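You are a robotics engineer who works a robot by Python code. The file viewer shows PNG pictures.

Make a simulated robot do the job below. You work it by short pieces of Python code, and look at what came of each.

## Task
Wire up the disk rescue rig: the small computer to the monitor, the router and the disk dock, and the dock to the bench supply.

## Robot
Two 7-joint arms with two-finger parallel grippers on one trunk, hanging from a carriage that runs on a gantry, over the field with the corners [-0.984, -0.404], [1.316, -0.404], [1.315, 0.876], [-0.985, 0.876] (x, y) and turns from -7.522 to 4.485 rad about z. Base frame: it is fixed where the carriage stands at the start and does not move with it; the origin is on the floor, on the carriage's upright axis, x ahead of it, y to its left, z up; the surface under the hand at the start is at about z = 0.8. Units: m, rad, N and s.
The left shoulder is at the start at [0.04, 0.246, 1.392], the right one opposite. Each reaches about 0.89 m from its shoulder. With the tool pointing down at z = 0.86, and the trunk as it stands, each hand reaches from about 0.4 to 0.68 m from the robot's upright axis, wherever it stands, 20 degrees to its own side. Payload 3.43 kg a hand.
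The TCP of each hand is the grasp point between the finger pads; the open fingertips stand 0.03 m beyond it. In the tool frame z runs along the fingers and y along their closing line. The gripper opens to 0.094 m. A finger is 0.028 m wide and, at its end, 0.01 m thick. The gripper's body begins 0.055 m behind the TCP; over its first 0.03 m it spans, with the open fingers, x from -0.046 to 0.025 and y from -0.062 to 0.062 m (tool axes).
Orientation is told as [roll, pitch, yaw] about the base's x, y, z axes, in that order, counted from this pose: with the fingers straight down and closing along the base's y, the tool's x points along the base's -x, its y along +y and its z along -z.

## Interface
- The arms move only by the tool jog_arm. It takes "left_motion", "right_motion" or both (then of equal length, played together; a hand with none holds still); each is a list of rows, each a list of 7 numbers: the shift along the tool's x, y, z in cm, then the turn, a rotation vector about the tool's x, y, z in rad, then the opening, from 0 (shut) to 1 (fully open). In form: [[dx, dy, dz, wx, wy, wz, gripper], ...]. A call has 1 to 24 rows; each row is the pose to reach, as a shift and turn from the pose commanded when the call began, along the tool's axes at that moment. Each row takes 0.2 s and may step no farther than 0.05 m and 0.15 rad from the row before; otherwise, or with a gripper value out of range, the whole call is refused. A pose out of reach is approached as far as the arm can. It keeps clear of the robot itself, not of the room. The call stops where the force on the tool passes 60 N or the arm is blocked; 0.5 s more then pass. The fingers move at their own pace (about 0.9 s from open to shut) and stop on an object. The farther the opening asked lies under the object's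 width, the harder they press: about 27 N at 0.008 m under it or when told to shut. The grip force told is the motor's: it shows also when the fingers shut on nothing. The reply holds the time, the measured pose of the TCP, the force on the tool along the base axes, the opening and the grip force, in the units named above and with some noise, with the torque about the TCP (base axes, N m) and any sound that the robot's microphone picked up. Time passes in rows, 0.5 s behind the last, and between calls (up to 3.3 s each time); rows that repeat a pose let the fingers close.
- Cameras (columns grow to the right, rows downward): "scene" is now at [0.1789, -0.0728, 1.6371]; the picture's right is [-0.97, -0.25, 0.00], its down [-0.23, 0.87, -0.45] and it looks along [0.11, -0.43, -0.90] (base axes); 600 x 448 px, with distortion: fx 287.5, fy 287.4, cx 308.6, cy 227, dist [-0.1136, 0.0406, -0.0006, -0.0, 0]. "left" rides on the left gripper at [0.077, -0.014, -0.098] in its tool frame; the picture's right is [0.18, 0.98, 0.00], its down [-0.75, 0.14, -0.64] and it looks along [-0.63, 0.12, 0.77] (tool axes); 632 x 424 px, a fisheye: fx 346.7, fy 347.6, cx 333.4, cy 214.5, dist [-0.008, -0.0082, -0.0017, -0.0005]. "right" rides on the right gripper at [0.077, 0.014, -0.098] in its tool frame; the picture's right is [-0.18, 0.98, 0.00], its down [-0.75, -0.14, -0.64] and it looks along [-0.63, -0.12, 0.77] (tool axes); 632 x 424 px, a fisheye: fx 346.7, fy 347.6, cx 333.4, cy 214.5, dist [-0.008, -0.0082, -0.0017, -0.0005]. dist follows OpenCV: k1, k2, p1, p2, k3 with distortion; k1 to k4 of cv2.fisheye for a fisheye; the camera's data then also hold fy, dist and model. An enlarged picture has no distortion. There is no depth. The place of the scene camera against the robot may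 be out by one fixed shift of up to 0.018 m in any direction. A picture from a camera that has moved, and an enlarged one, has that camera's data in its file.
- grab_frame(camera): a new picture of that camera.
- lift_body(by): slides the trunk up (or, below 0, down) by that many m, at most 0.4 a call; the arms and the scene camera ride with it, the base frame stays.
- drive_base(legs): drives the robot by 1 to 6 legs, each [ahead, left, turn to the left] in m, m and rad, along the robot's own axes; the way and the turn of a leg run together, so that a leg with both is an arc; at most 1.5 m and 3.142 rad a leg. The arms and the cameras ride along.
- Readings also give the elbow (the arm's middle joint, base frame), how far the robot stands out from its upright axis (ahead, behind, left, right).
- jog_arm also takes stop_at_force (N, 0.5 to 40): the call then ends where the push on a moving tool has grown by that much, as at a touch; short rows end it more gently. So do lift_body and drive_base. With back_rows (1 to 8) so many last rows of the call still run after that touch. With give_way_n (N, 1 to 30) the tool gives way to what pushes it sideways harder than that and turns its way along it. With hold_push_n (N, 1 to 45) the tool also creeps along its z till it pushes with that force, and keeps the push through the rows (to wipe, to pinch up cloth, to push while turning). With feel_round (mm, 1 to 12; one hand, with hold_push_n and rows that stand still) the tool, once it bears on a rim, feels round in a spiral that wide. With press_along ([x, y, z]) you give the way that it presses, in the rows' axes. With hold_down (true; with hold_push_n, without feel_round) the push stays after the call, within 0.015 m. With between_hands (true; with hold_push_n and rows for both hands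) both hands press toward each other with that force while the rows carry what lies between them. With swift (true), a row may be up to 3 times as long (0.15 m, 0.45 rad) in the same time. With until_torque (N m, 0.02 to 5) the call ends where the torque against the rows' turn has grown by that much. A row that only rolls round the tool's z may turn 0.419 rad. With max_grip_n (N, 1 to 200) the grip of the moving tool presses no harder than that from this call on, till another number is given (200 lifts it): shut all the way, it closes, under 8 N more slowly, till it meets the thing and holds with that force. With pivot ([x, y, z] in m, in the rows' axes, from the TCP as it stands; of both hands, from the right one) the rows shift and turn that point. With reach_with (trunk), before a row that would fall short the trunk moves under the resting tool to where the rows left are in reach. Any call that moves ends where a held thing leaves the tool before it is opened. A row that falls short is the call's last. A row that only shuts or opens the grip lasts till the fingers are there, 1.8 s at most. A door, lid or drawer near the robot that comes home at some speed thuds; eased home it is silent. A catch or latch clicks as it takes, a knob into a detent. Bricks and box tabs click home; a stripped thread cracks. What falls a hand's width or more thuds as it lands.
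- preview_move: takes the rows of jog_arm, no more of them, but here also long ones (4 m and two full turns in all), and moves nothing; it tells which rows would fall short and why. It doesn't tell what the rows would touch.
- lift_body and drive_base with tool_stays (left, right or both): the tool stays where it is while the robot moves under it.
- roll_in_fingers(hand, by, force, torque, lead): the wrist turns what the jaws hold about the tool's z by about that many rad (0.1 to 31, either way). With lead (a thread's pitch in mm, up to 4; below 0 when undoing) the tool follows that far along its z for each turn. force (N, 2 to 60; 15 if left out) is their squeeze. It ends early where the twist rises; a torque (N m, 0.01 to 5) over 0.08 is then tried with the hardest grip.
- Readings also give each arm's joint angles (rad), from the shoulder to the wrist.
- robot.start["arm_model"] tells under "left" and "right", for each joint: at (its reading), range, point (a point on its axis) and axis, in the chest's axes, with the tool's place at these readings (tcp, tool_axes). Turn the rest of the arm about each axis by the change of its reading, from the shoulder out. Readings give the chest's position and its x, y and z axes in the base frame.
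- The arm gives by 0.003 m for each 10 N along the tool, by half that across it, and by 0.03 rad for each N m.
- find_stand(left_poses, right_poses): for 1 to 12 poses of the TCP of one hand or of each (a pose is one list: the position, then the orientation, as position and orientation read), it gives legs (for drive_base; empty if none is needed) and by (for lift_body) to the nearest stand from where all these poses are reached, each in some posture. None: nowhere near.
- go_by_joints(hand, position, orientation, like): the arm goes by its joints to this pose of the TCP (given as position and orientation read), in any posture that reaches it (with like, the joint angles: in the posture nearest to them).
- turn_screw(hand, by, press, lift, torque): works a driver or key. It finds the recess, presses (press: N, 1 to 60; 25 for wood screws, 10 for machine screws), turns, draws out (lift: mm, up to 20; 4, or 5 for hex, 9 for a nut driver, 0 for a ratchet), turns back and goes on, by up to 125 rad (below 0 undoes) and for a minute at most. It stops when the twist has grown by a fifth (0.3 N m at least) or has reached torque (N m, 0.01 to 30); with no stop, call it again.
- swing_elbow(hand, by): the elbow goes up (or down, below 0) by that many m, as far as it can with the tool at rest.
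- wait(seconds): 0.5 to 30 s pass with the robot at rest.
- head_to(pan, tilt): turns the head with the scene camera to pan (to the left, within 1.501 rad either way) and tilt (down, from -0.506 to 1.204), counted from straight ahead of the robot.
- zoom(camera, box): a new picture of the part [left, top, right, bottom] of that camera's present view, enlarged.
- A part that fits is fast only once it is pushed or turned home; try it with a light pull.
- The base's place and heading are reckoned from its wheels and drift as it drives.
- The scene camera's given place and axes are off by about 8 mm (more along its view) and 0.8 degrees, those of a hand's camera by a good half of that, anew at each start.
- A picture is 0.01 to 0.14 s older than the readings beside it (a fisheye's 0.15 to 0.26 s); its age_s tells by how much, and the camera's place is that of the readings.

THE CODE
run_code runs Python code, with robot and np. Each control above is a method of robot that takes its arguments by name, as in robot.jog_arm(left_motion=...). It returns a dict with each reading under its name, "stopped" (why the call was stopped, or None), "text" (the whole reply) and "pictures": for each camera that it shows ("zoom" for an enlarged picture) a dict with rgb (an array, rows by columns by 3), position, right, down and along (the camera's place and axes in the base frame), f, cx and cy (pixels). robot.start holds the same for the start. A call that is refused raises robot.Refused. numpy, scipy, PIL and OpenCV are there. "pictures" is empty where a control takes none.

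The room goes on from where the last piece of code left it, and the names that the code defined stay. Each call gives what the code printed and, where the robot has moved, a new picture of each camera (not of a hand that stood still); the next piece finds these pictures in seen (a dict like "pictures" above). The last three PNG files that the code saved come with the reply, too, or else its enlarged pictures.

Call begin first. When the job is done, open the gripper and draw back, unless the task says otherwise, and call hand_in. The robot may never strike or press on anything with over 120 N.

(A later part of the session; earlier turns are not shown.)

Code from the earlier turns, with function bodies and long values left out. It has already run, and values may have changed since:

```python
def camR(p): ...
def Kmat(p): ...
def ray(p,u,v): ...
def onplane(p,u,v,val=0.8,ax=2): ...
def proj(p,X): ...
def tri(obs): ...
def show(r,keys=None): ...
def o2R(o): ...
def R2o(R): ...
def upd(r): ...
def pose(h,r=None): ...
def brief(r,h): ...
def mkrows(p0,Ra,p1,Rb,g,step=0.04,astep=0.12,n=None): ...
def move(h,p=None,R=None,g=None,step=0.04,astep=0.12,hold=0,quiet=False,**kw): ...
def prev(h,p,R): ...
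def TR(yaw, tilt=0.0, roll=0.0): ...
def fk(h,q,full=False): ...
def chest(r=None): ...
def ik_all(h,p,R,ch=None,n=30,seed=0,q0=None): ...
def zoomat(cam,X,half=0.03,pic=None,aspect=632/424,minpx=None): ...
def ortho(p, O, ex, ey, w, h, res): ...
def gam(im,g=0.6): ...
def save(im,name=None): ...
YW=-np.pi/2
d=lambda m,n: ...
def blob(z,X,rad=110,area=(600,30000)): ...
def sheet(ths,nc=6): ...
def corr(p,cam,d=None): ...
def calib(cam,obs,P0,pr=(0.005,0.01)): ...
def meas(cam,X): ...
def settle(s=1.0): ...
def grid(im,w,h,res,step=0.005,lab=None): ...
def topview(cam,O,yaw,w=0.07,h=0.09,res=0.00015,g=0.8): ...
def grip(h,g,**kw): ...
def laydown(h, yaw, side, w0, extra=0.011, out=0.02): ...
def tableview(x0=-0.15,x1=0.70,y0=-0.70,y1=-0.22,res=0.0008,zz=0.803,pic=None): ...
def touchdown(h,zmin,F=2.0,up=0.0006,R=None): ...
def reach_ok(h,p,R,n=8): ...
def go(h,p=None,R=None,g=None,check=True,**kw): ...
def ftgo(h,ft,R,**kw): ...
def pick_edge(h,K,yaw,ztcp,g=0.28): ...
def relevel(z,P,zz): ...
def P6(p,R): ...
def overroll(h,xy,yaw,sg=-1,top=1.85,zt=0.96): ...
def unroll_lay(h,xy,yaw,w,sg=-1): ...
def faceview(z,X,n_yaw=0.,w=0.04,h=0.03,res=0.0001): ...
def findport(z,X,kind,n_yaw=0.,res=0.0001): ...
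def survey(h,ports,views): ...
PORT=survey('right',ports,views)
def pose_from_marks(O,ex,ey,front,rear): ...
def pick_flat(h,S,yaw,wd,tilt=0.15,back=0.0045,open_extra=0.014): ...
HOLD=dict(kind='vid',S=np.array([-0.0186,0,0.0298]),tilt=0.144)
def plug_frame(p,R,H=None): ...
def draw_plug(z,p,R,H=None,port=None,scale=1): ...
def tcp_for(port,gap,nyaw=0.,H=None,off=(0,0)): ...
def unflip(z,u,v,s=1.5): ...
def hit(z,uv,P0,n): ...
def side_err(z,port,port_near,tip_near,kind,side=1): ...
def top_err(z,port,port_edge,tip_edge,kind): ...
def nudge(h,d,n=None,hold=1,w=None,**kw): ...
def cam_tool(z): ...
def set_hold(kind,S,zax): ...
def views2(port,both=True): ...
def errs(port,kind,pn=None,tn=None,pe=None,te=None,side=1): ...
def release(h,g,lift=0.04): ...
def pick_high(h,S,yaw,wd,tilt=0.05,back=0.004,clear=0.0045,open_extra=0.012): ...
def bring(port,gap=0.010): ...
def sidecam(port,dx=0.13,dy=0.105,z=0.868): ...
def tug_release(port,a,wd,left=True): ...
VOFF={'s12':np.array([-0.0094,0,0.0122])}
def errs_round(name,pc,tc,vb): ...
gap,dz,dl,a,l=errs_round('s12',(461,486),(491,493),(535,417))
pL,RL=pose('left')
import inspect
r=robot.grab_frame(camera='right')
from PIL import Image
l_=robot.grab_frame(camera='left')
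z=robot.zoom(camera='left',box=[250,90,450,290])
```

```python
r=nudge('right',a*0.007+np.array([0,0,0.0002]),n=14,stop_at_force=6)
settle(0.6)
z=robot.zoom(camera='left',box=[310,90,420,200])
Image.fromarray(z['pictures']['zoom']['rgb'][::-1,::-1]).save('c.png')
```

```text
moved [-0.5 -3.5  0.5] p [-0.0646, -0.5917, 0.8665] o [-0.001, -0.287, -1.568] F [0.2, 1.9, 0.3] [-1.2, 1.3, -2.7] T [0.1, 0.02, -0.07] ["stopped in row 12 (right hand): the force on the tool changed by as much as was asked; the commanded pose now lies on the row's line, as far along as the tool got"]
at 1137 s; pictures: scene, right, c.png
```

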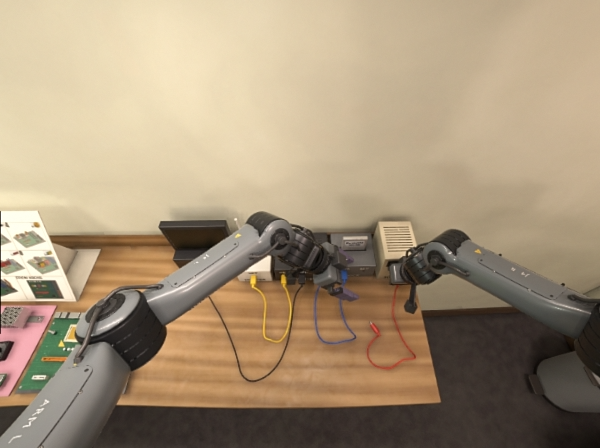

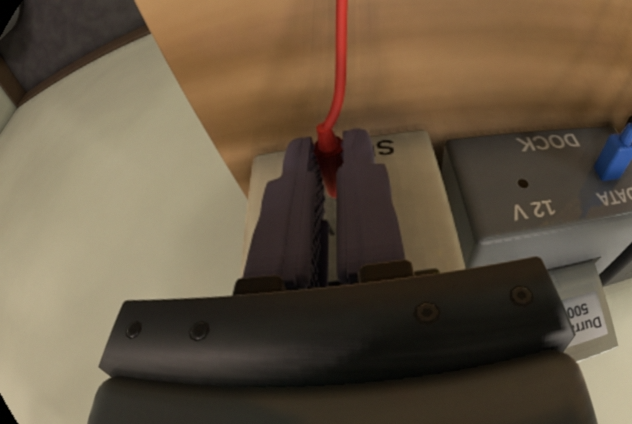

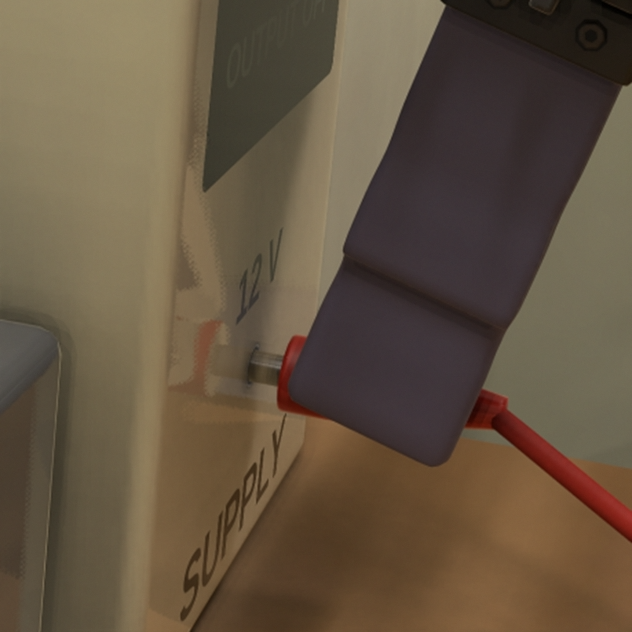

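```python
r=nudge('right',a*0.010,n=16,stop_at_force=10)
print(r['text'][-300:] if isinstance(r,dict) else r)
settle(0.6)
z=robot.zoom(camera='left',box=[310,90,420,200])
Image.fromarray(z['pictures']['zoom']['rgb'][::-1,::-1]).save('c.png')
```

```text
moved [ 0.6 -2.5  0.7] p [-0.064, -0.5943, 0.8672] o [-0.002, -0.286, -1.565] F [-1.2, 3.4, 0.8] [-0.5, 4.0, 0.7] T [0.12, 0.05, -0.05] ["stopped in row 10 (right hand): the force on the tool changed by as much as was asked; the commanded pose now lies on the row's line, as far along as the tool got"]
stopped in row 10 (right hand): the force on the tool changed by as much as was asked; the commanded pose now lies on the row's line, as far along as the tool got
at 1141 s; pictures: scene, c.png
```

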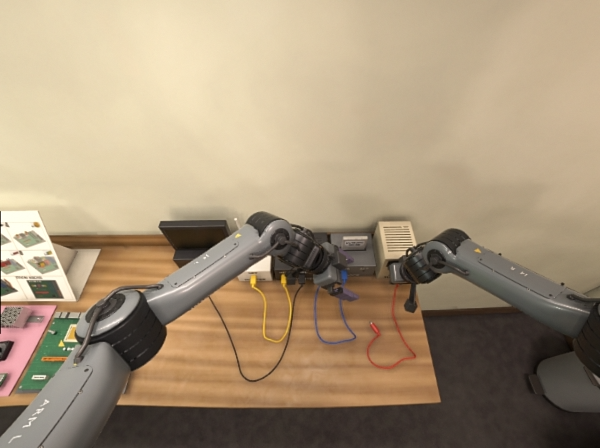

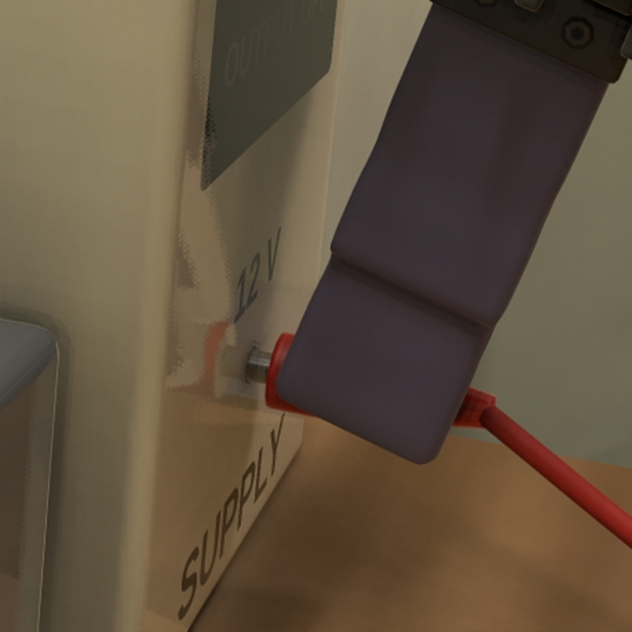

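```python
r=nudge('right',a*0.012,n=20,stop_at_force=18)
print(r['text'][-400:] if isinstance(r,dict) else r)
settle(0.6)
z=robot.zoom(camera='left',box=[310,90,420,200])
Image.fromarray(z['pictures']['zoom']['rgb'][::-1,::-1]).save('c.png')
```

```text
moved [-0.3 -3.6  0.9] p [-0.0643, -0.5979, 0.8681] o [-0.001, -0.271, -1.563] F [-0.1, 16.9, 5.3] [-0.8, 17.9, 5.6] T [0.33, 0.0, -0.04] ['heard: snap']
None
at 1147 s; pictures: scene, right, c.png
```

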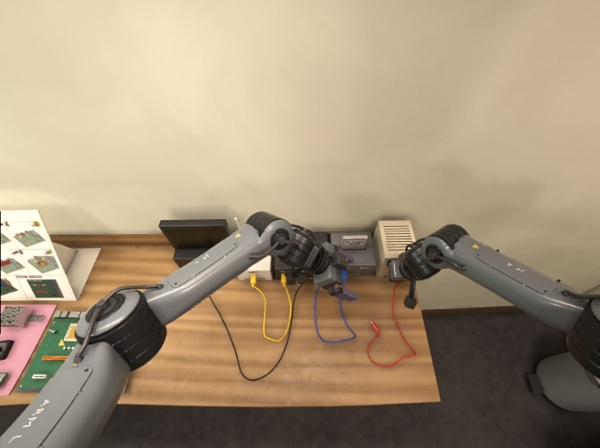

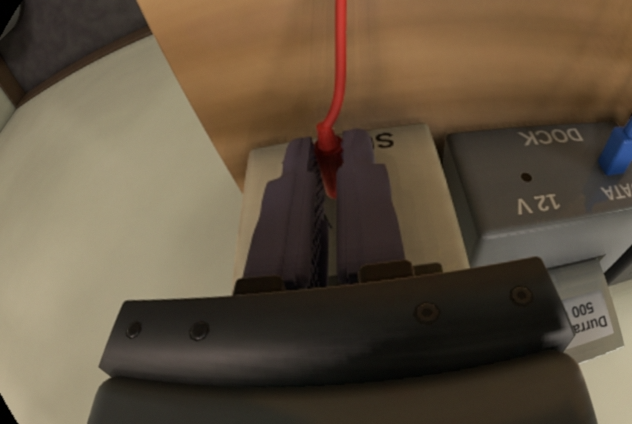

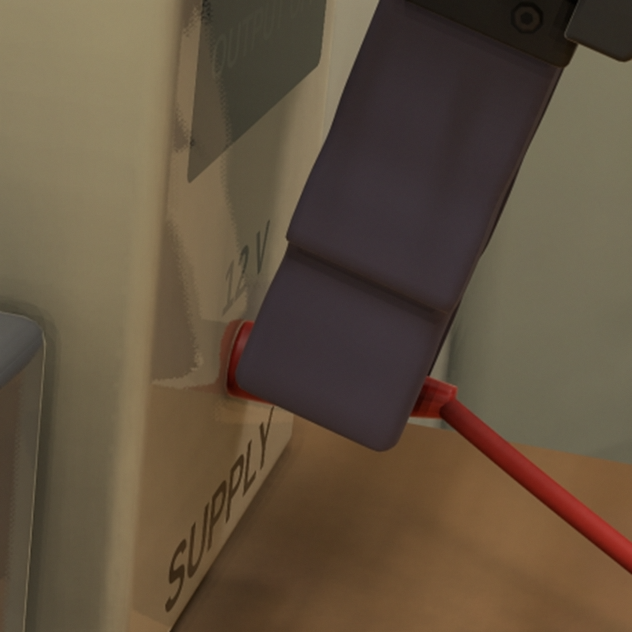

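```python
tug_release(PORT['s12'],a,0.013)
```

```text
moved [ 0.1  0.1 -0.1] p [-0.0642, -0.5978, 0.868] o [-0.002, -0.277, -1.565] F [-2.2, 11.3, 2.3] [-0.5, 10.9, 1.3] T [0.31, 0.05, -0.03] []
moved [ 0.   0.1 -0.1] p [-0.0642, -0.5977, 0.8679] o [-0.004, -0.282, -1.566] F [-1.4, 7.1, 2.9] [-2.0, 7.9, 3.2] T [0.18, 0.06, -0.07] []
moved [ 0.3 -0.8 -1.5] p [-0.0639, -0.5985, 0.8664] o [-0.004, -0.28, -1.565] F [-2.7, 8.1, -1.2] [-2.3, 8.2, 0.2] T [0.27, 0.07, -0.06] ["stopped in row 14 (right hand): the force on the tool changed by as much as was asked; the commanded pose now lies on the row's line, as far along as the tool got"]
moved [-0.1  0.1 -0.1] p [-0.064, -0.5984, 0.8663] o [0.001, -0.285, -1.568] F [-1.7, 3.2, -2.0] [-1.7, 2.9, -1.1] T [0.21, 0.06, -0.06] []
t=1159.8 right p=[-0.0654, -0.5996, 0.8667] o=[0.0, -0.293, -1.566] F=[-0.4, 0.0, 1.1] T=[-0.01, 0.01, 0.01] w=0.0263 gf=0.2 stopped=None
at 1164 s; pictures: scene, right, v120.png, v121.png
```

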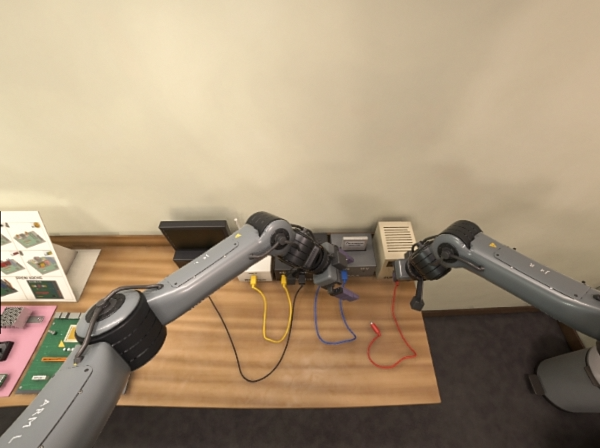

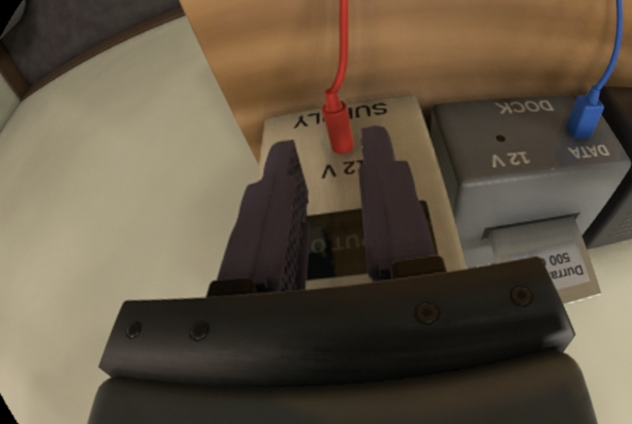

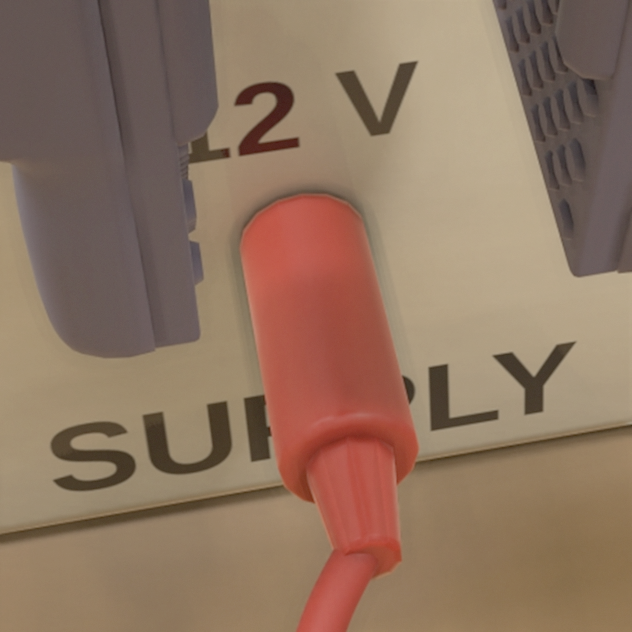

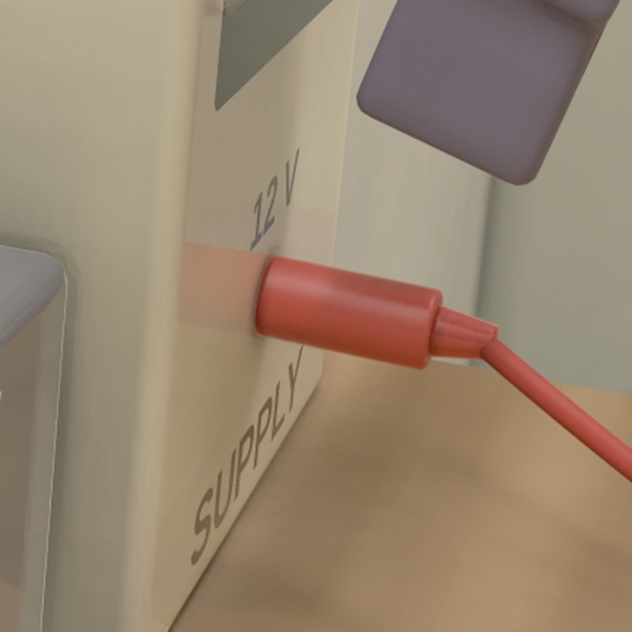

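```python
grip('left',0.0)
pl,Rl=pose('left')
go('left',np.array([0.26,-0.50,0.98]),TR(-np.pi+0.02,0.7))
pr,Rr=pose('right')
go('right',pr+np.array([0,0.05,0.03]),Rr)
yw=-np.pi/2+0.53
go('right',np.array([0.005,-0.49,0.90]),TR(yw,0.3),g=0.5)
settle(1.0)
O=np.array([0.015,-0.473,0.8065])
z,ex,ey=topview('right',O,yw,w=0.09,h=0.11,g=0.8065)
print(ex,ey)
```

```text
t=1170.3 left p=[0.1034, -0.5648, 0.9507] o=[0.001, -0.702, -3.119] F=[-0.6, -0.3, -0.6] T=[0.03, 0.01, 0.0] w=0.0 gf=15.0 stopped=None
[-0.8628 -0.5055  0.    ] [ 0.5055 -0.8628  0.    ]
at 1178 s; pictures: scene, right, left, v122.png
```

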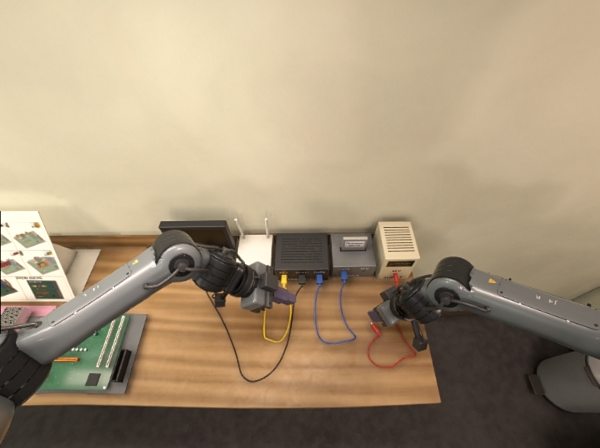

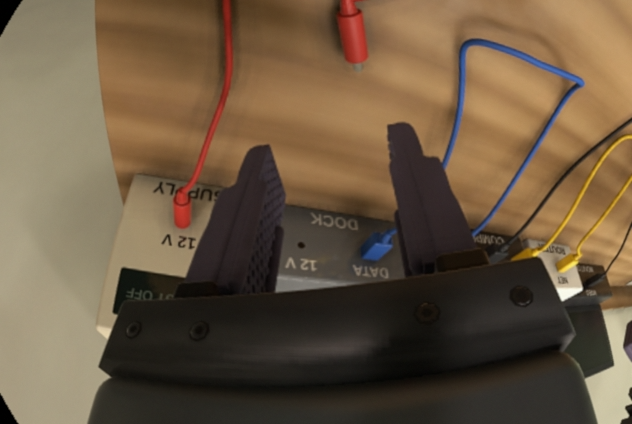

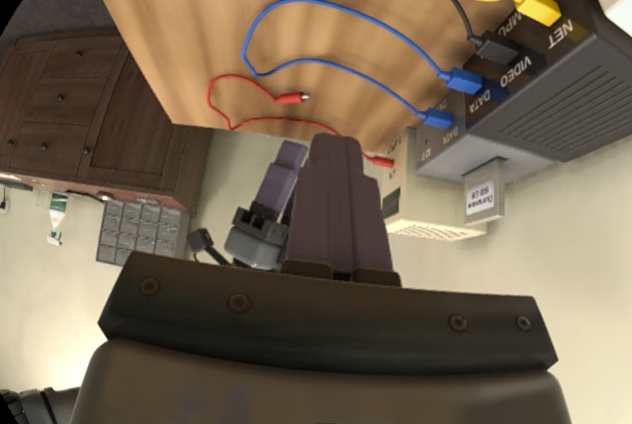

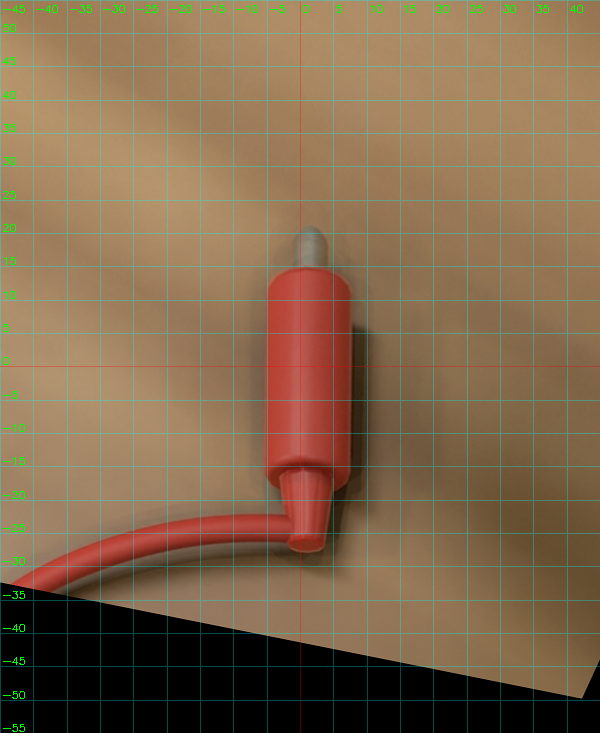

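```python
S,yw2=pose_from_marks(O,ex,ey,(1.4,11.5),(1.0,-16.7))
print(S,yw2,yw)
zz=zoomat('left',S,0.035) if False else None
import inspect
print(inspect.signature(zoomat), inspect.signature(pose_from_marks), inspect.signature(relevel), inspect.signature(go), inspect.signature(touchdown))
zl=robot.zoom(camera='left',box=[255,65,325,135])['pictures']['zoom']
Image.fromarray(zl['rgb'][::-1,::-1]).save('c.png')
print(HOLD)
```

```text
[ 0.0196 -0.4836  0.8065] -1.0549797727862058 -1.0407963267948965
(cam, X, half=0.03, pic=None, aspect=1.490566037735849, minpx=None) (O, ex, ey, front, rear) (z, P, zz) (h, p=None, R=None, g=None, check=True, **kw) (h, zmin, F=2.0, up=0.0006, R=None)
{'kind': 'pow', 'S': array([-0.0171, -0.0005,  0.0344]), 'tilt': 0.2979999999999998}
at 1178 s; pictures: c.png
```

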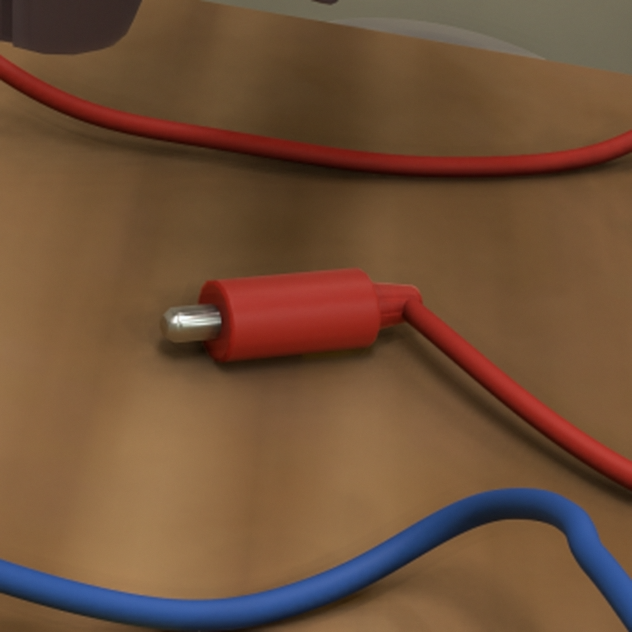

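```python
res=pick_flat('right',S,yw2,0.013,tilt=0.3,back=0.004)
print(res, HOLD, pose('right'))
```

```text
t=1182.0 right p=[0.0054, -0.4595, 0.8452] o=[-0.006, -0.305, -1.052] F=[0.0, -0.3, -0.2] T=[0.01, 0.02, -0.01] w=0.0274 gf=0.0 stopped=None
err [ 0.0011 -0.0009  0.0011]
touch True 0.8337 t=1186.5 right p=[0.0056, -0.4594, 0.8331] o=[-0.006, -0.305, -1.052] F=[0.0, 0.0, 0.0] T=[-0.01, -0.02, 0.02] w=0.0275 gf=0.1 stopped=None
T [ 0.0065 -0.4604  0.8333]
t=1188.3 right p=[0.0057, -0.4592, 0.8335] o=[-0.006, -0.305, -1.052] F=[0.0, 0.7, -0.7] T=[-0.01, 0.0, 0.0] w=0.0114 gf=27.6 stopped=None
{'stopped': None, 'text': 'time_s: 1188.3\nleft_position: [0.2571, -0.4987, 0.9814]\nleft_orientation: [0.001, -0.702, -3.119]\nleft_contact_force: [-1.1, -0.5, 0.4]\nleft_mean force: [0.2, -0.15, -0.05]\nleft_torque: [-0.01, 0.01, 0.01]\nleft_width: 0.0\nleft_finger_force: 14.1\nleft_joint angles: [0.99, 0.667, -1.229, 1.641, -1.018, 0.017, 0.801]\nleft_elbow: [0.6342, -0.2971, 1.2019]\nright_position: [0.0057, -0.4592, 0.8335]\nright_orientation: [-0.006, -0.305, -1.052]\nright_contact_force: [0.0, 0.7, -0.7]\nright_mean force: [0.06, 0.15, -0.09]\nright_torque: [-0.01, 0.0, 0.0]\nright_width: 0.0114\nright_finger_force: 27.6\nright_joint angles: [1.07, 0.789, -1.759, 1.719, -0.733, -0.501, 1.751]\nright_elbow: [-0.265, -0.2694, 1.2205]\ntrunk travel left (down, up): [-0.584, 0.197]\nrobot x, y, heading: [0.2027, -0.0068, -1.581]\nstands out: [0.541, 0.094, 0.512, 0.541]\nchest position: [0.2026, -0.0086, 1.3508]\nchest axes: [[-0.008, -1.0, 0.0], [1.0, -0.008, 0.0], [0.0, 0.0, 1.0]]\nhead pan, tilt: [0.002, 0.949]', 'time_s': 1188.3, 'left_position': [0.2571, -0.4987, 0.9814], 'left_orientation': [0.001, -0.702, -3.119], 'left_contact_force': [-1.1, -0.5, 0.4], 'left_mean force':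 [0.2, -0.15, -0.05], 'left_torque': [-0.01, 0.01, 0.01], 'left_width': 0.0, 'left_finger_force': 14.1, 'left_joint angles': [0.99, 0.667, -1.229, 1.641, -1.018, 0.017, 0.801], 'left_elbow': [0.6342, -0.2971, 1.2019], 'right_position': [0.0057, -0.4592, 0.8335], 'right_orientation': [-0.006, -0.305, -1.052], 'right_contact_force': [0.0, 0.7, -0.7], 'right_mean force': [0.06, 0.15, -0.09], 'right_torque': [-0.01, 0.0, 0.0], 'right_width': 0.0114, 'right_finger_force': 27.6, 'right_joint angles': [1.07, 0.789, -1.759, 1.719, -0.733, -0.501, 1.751], 'right_elbow': [-0.265, -0.2694, 1.2205], 'trunk travel left (down, up)': [-0.584, 0.197], 'robot x, y, heading': [0.2027, -0.0068, -1.581], 'stands out': [0.541, 0.094, 0.512, 0.541], 'chest position': [0.2026, -0.0086, 1.3508], 'chest axes': [[-0.008, -1.0, 0.0], [1.0, -0.008, 0.0], [0.0, 0.0, 1.0]], 'head pan, tilt': [0.002, 0.949], 'pictures': {}} {'kind': 'pow', 'S': array([-0.0171, -0.0005,  0.0344]), 'tilt': 0.2979999999999998} (array([ 0.0057, -0.4592,  0.8335]), array([[-0.473 ,  0.8693,  0.1437],
       [ 0.8283,  0.4943, -0.2637],
       [-0.3003, -0.0057, -0.9538]]))
at 1188 s; pictures: scene, right
```

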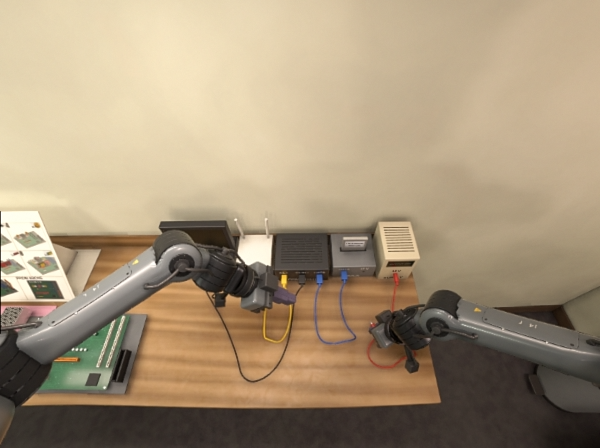

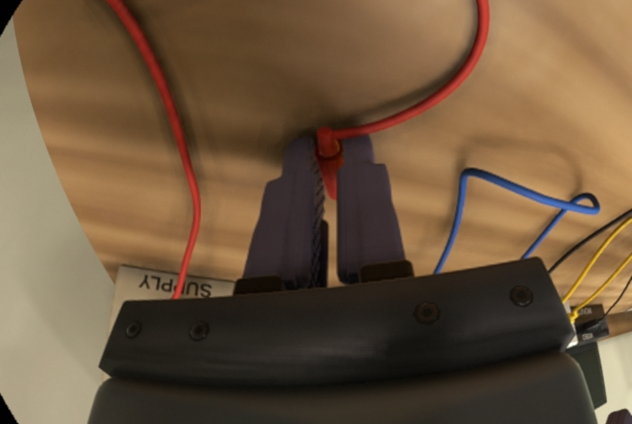

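```python
set_hold('pow',S,0.8065); HOLD['S'][1]=-0.0005
print(HOLD)
pr,Rr=pose('right')
go('right',pr+np.array([0,0,0.035]),Rr)
settle(0.3)
go('right',np.array([0.025,-0.52,0.8685]),TR(YW,HOLD['tilt']))
settle(0.5)
print(PORT['d12'],PORT['s12'],VOFF)
r=robot.wait(seconds=0.5); print(r['right_width'],r['right_contact_force'])
```

```text
shoulder in tool [-0.0175 -0.0008  0.0336] [-0.0187  0.0002  0.0342]
{'kind': 'pow', 'S': array([-0.0175,  0.    ,  0.0336]), 'tilt': 0.30499999999999994}
{'kind': 'pow', 'S': array([-0.0175, -0.0005,  0.0336]), 'tilt': 0.30499999999999994}
Traceback (most recent call last):
  File "code123", line 5, in <module>
    settle(0.3)
    ~~~~~~^^^^^
  File "code20", line 2, in settle
    def settle(s=1.0): return upd(robot.wait(seconds=s))
                                  ~~~~~~~~~~^^^^^^^^^^^
Refused: 0.3 is not a number from 0.5 to 30
at 1190 s; pictures: scene, right, v123.png
```

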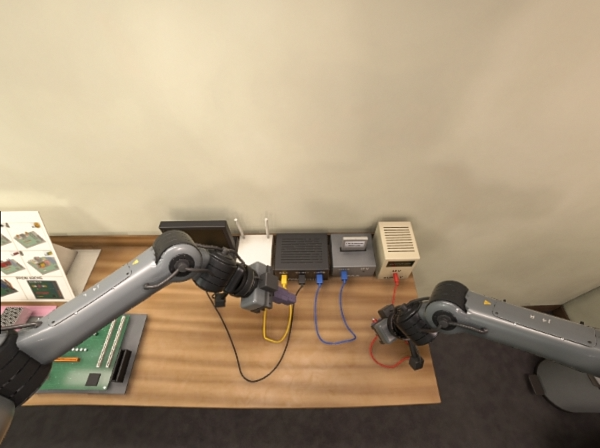

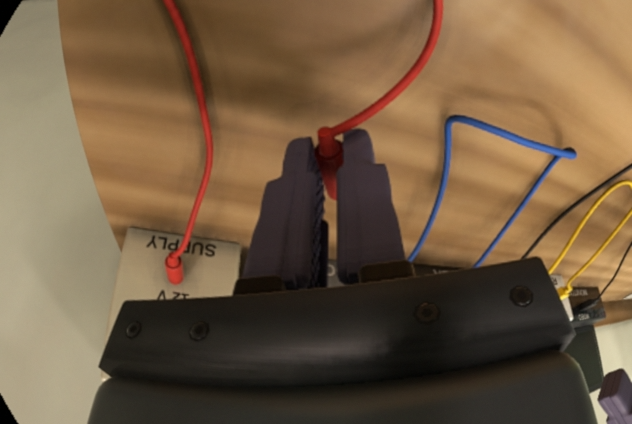

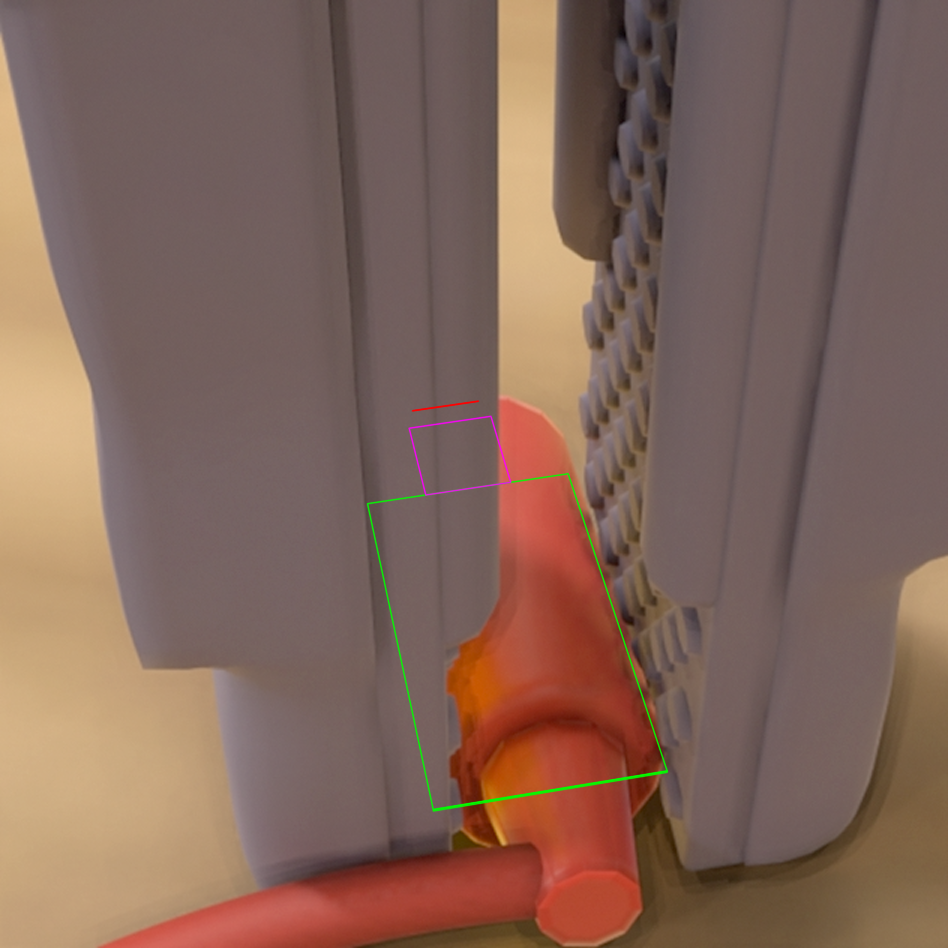

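```python
go('right',np.array([0.028,-0.53,0.8685]),TR(YW,HOLD['tilt']))
r=settle(0.5)
print(PORT['d12'],PORT['s12'],VOFF)
print(r['right_width'],r['right_contact_force'], pose('right')[0])
```

```text
[ 0.0311 -0.6328  0.8415] [-0.0632 -0.6233  0.8412] {'s12': array([-0.0032,  0.    ,  0.    ])}
0.0114 [0.8, 0.3, -0.2] [ 0.028  -0.5294  0.869 ]
at 1193 s; pictures: scene, right
```

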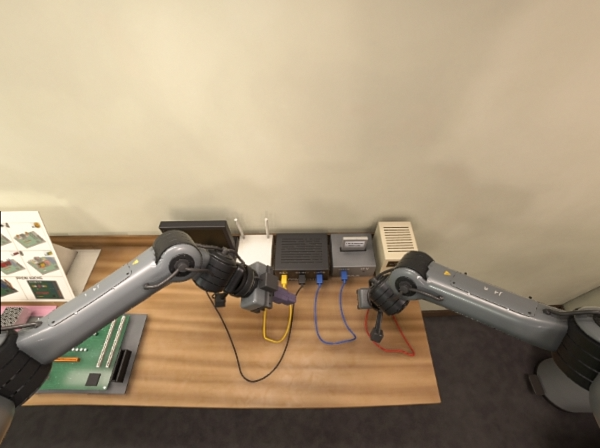

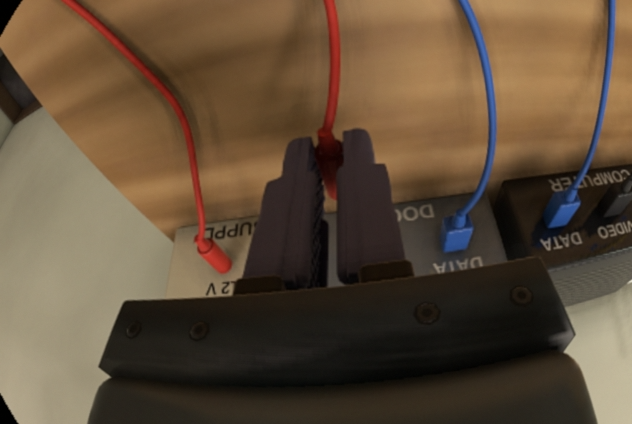

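```python
VOFF['d12']=np.array([-0.0032,0,0])
sidecam(PORT['d12'],dx=0.135,dy=0.105,z=0.895)
bring(PORT['d12'],0.010)
settle(1.0)
V=views2(PORT['d12'])
print(pose('right'))
```

```text
t=1198.1 left p=[0.1631, -0.5267, 0.898] o=[0.006, -0.599, -3.123] F=[-0.9, 0.3, -0.5] T=[0.02, -0.01, -0.01] w=0.0 gf=15.1 stopped=None
[0.5205, -0.3314, 1.1757]
t=1204.8 right p=[0.0331, -0.5857, 0.8681] o=[0.001, -0.311, -1.566] F=[0.5, 0.3, -0.4] T=[-0.03, -0.01, 0.0] w=0.0114 gf=27.1 stopped=None
[ 0.0316 -0.5865  0.8678]
(array([ 0.0332, -0.5858,  0.8681]), array([[-0.0046,  1.    ,  0.0025],
       [ 0.952 ,  0.0051, -0.306 ],
       [-0.306 ,  0.001 , -0.952 ]]))
at 1206 s; pictures: scene, right, left, v124.png, v125.png
```

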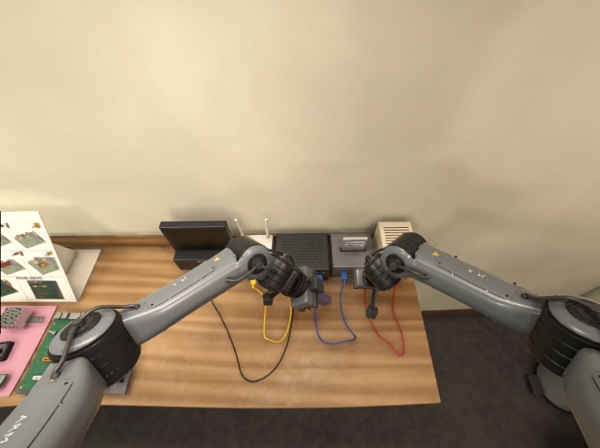

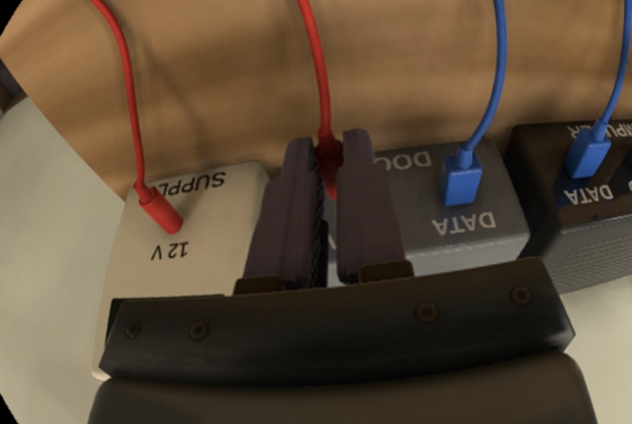

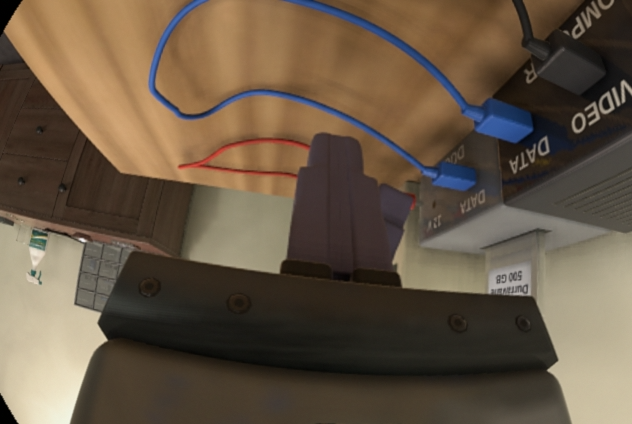

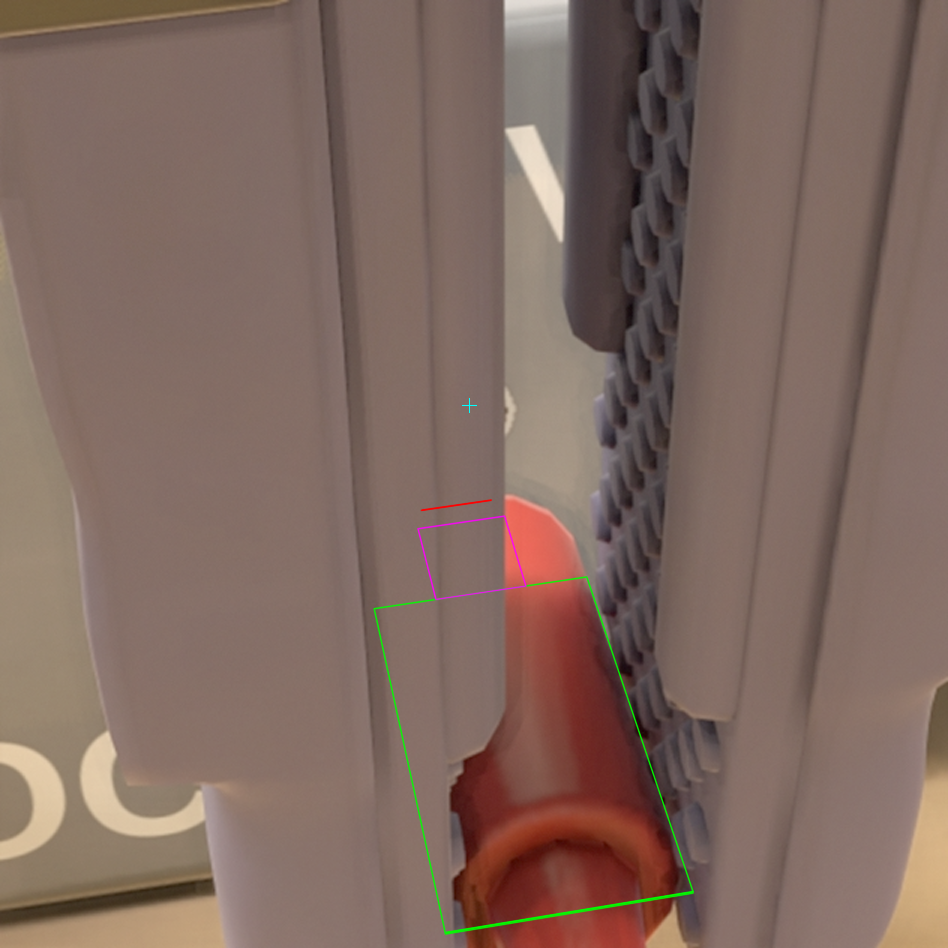

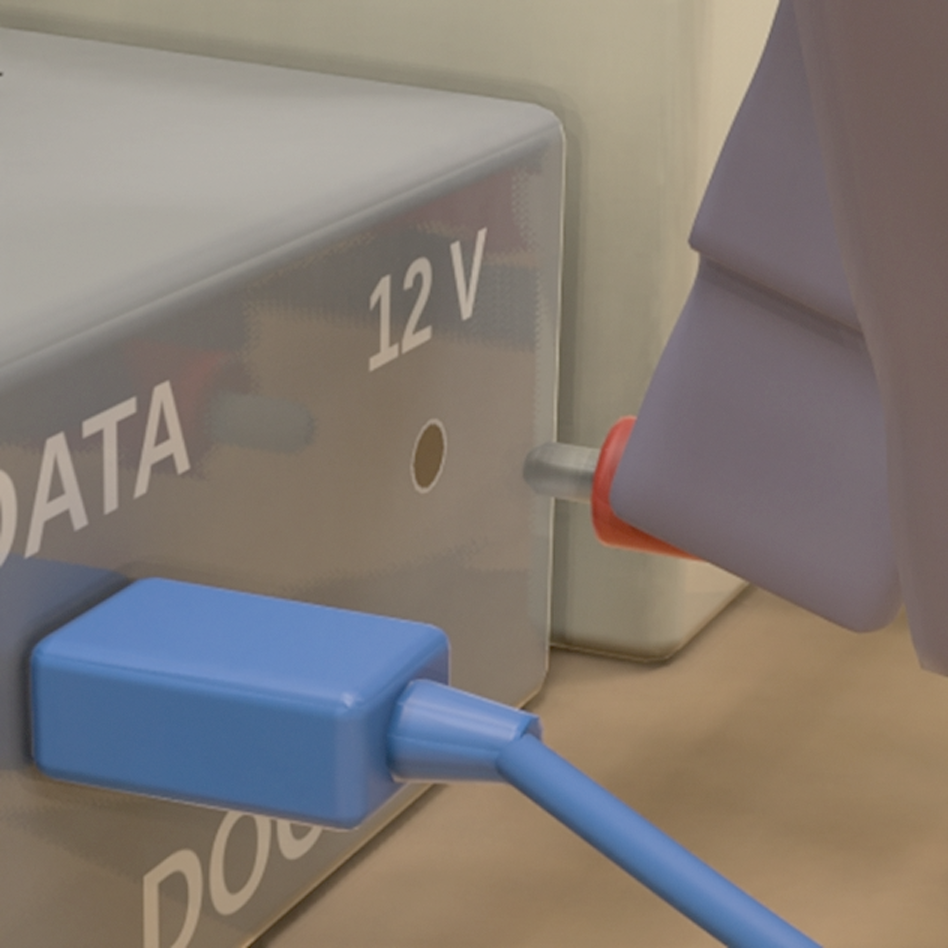

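```python
out=errs_round('d12',(428,456),(526,465),(512,411))
print(out)
```

```text
top: by model gap 11.2 above 0.8 left 2.32
side: gap 11.1 above 1.5
(np.float64(0.011051737021142136), np.float64(0.0015339995706361576), np.float64(0.0023213485644817053), array([ 0.0063, -0.9999,  0.0069]), array([1.    , 0.0064, 0.0023]))
at 1206 s; pictures: none, as the robot has not moved
```

```python
gap,dz,dl,_,_=out
a=np.array([0,-1.0,0]); l=np.array([1.0,0,0])
r=nudge('right',a*(gap-0.0035)-l*dl-np.array([0,0,dz]),n=8,stop_at_force=4)
settle(1.0)
V=views2(PORT['d12'])
print(pose('right')[0])
```

```text
moved [-3.  -8.7 -2.1] p [0.0302, -0.5945, 0.866] o [0.001, -0.311, -1.566] F [-0.8, 0.2, -1.1] [-0.1, 0.5, 0.6] T [0.02, 0.02, -0.02] []
[ 0.0302 -0.5945  0.866 ]
at 1210 s; pictures: scene, right, v126.png, v127.png
```

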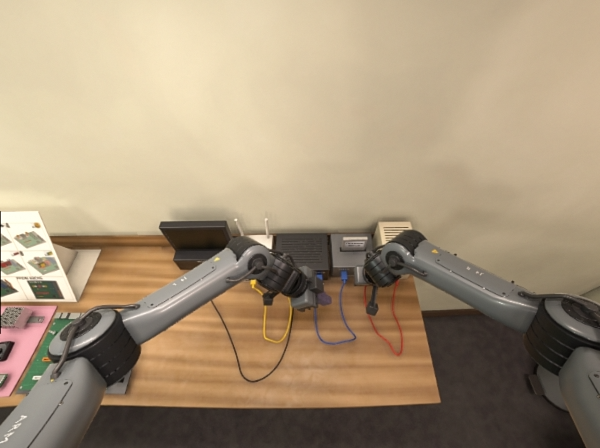

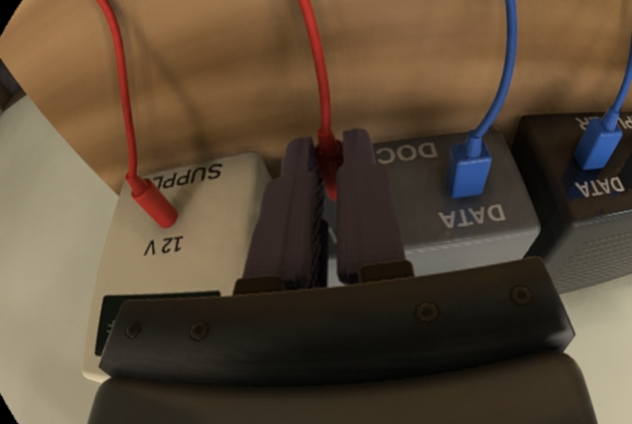

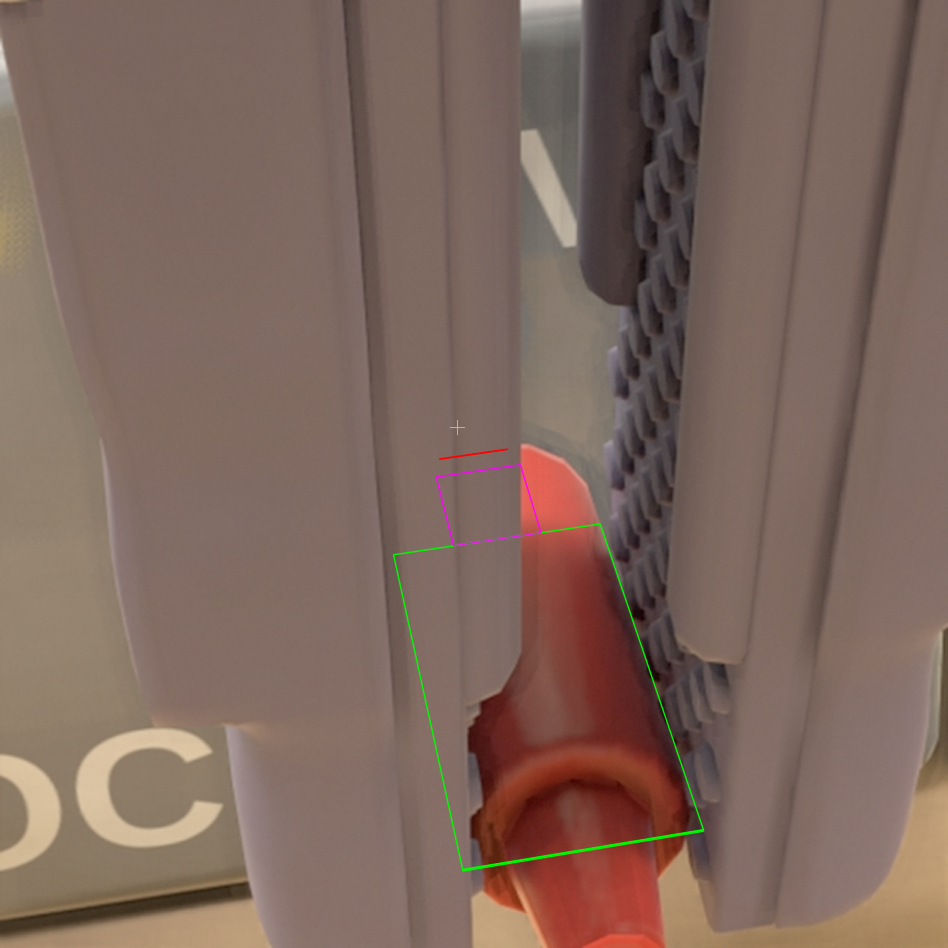

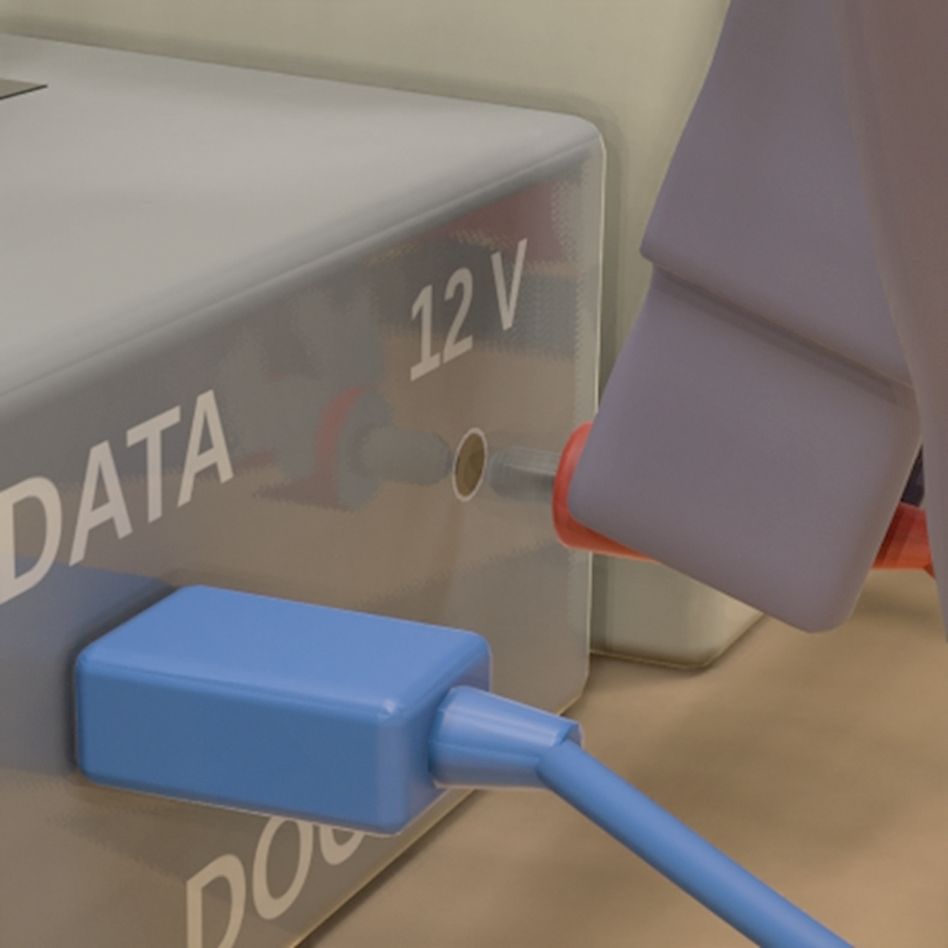

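```python
r=nudge('right',a*0.008,n=14,stop_at_force=5)
settle(0.6)
V=views2(PORT['d12'])
```

```text
moved [-0.4 -4.1  1.1] p [0.0298, -0.5986, 0.8671] o [0.005, -0.313, -1.565] F [0.1, -0.4, 0.7] [1.1, 1.1, 2.2] T [-0.05, -0.05, 0.06] ["stopped in row 10 (right hand): the force on the tool changed by as much as was asked; the commanded pose now lies on the row's line, as far along as the tool got"]
at 1213 s; pictures: scene, right, v128.png, v129.png
```

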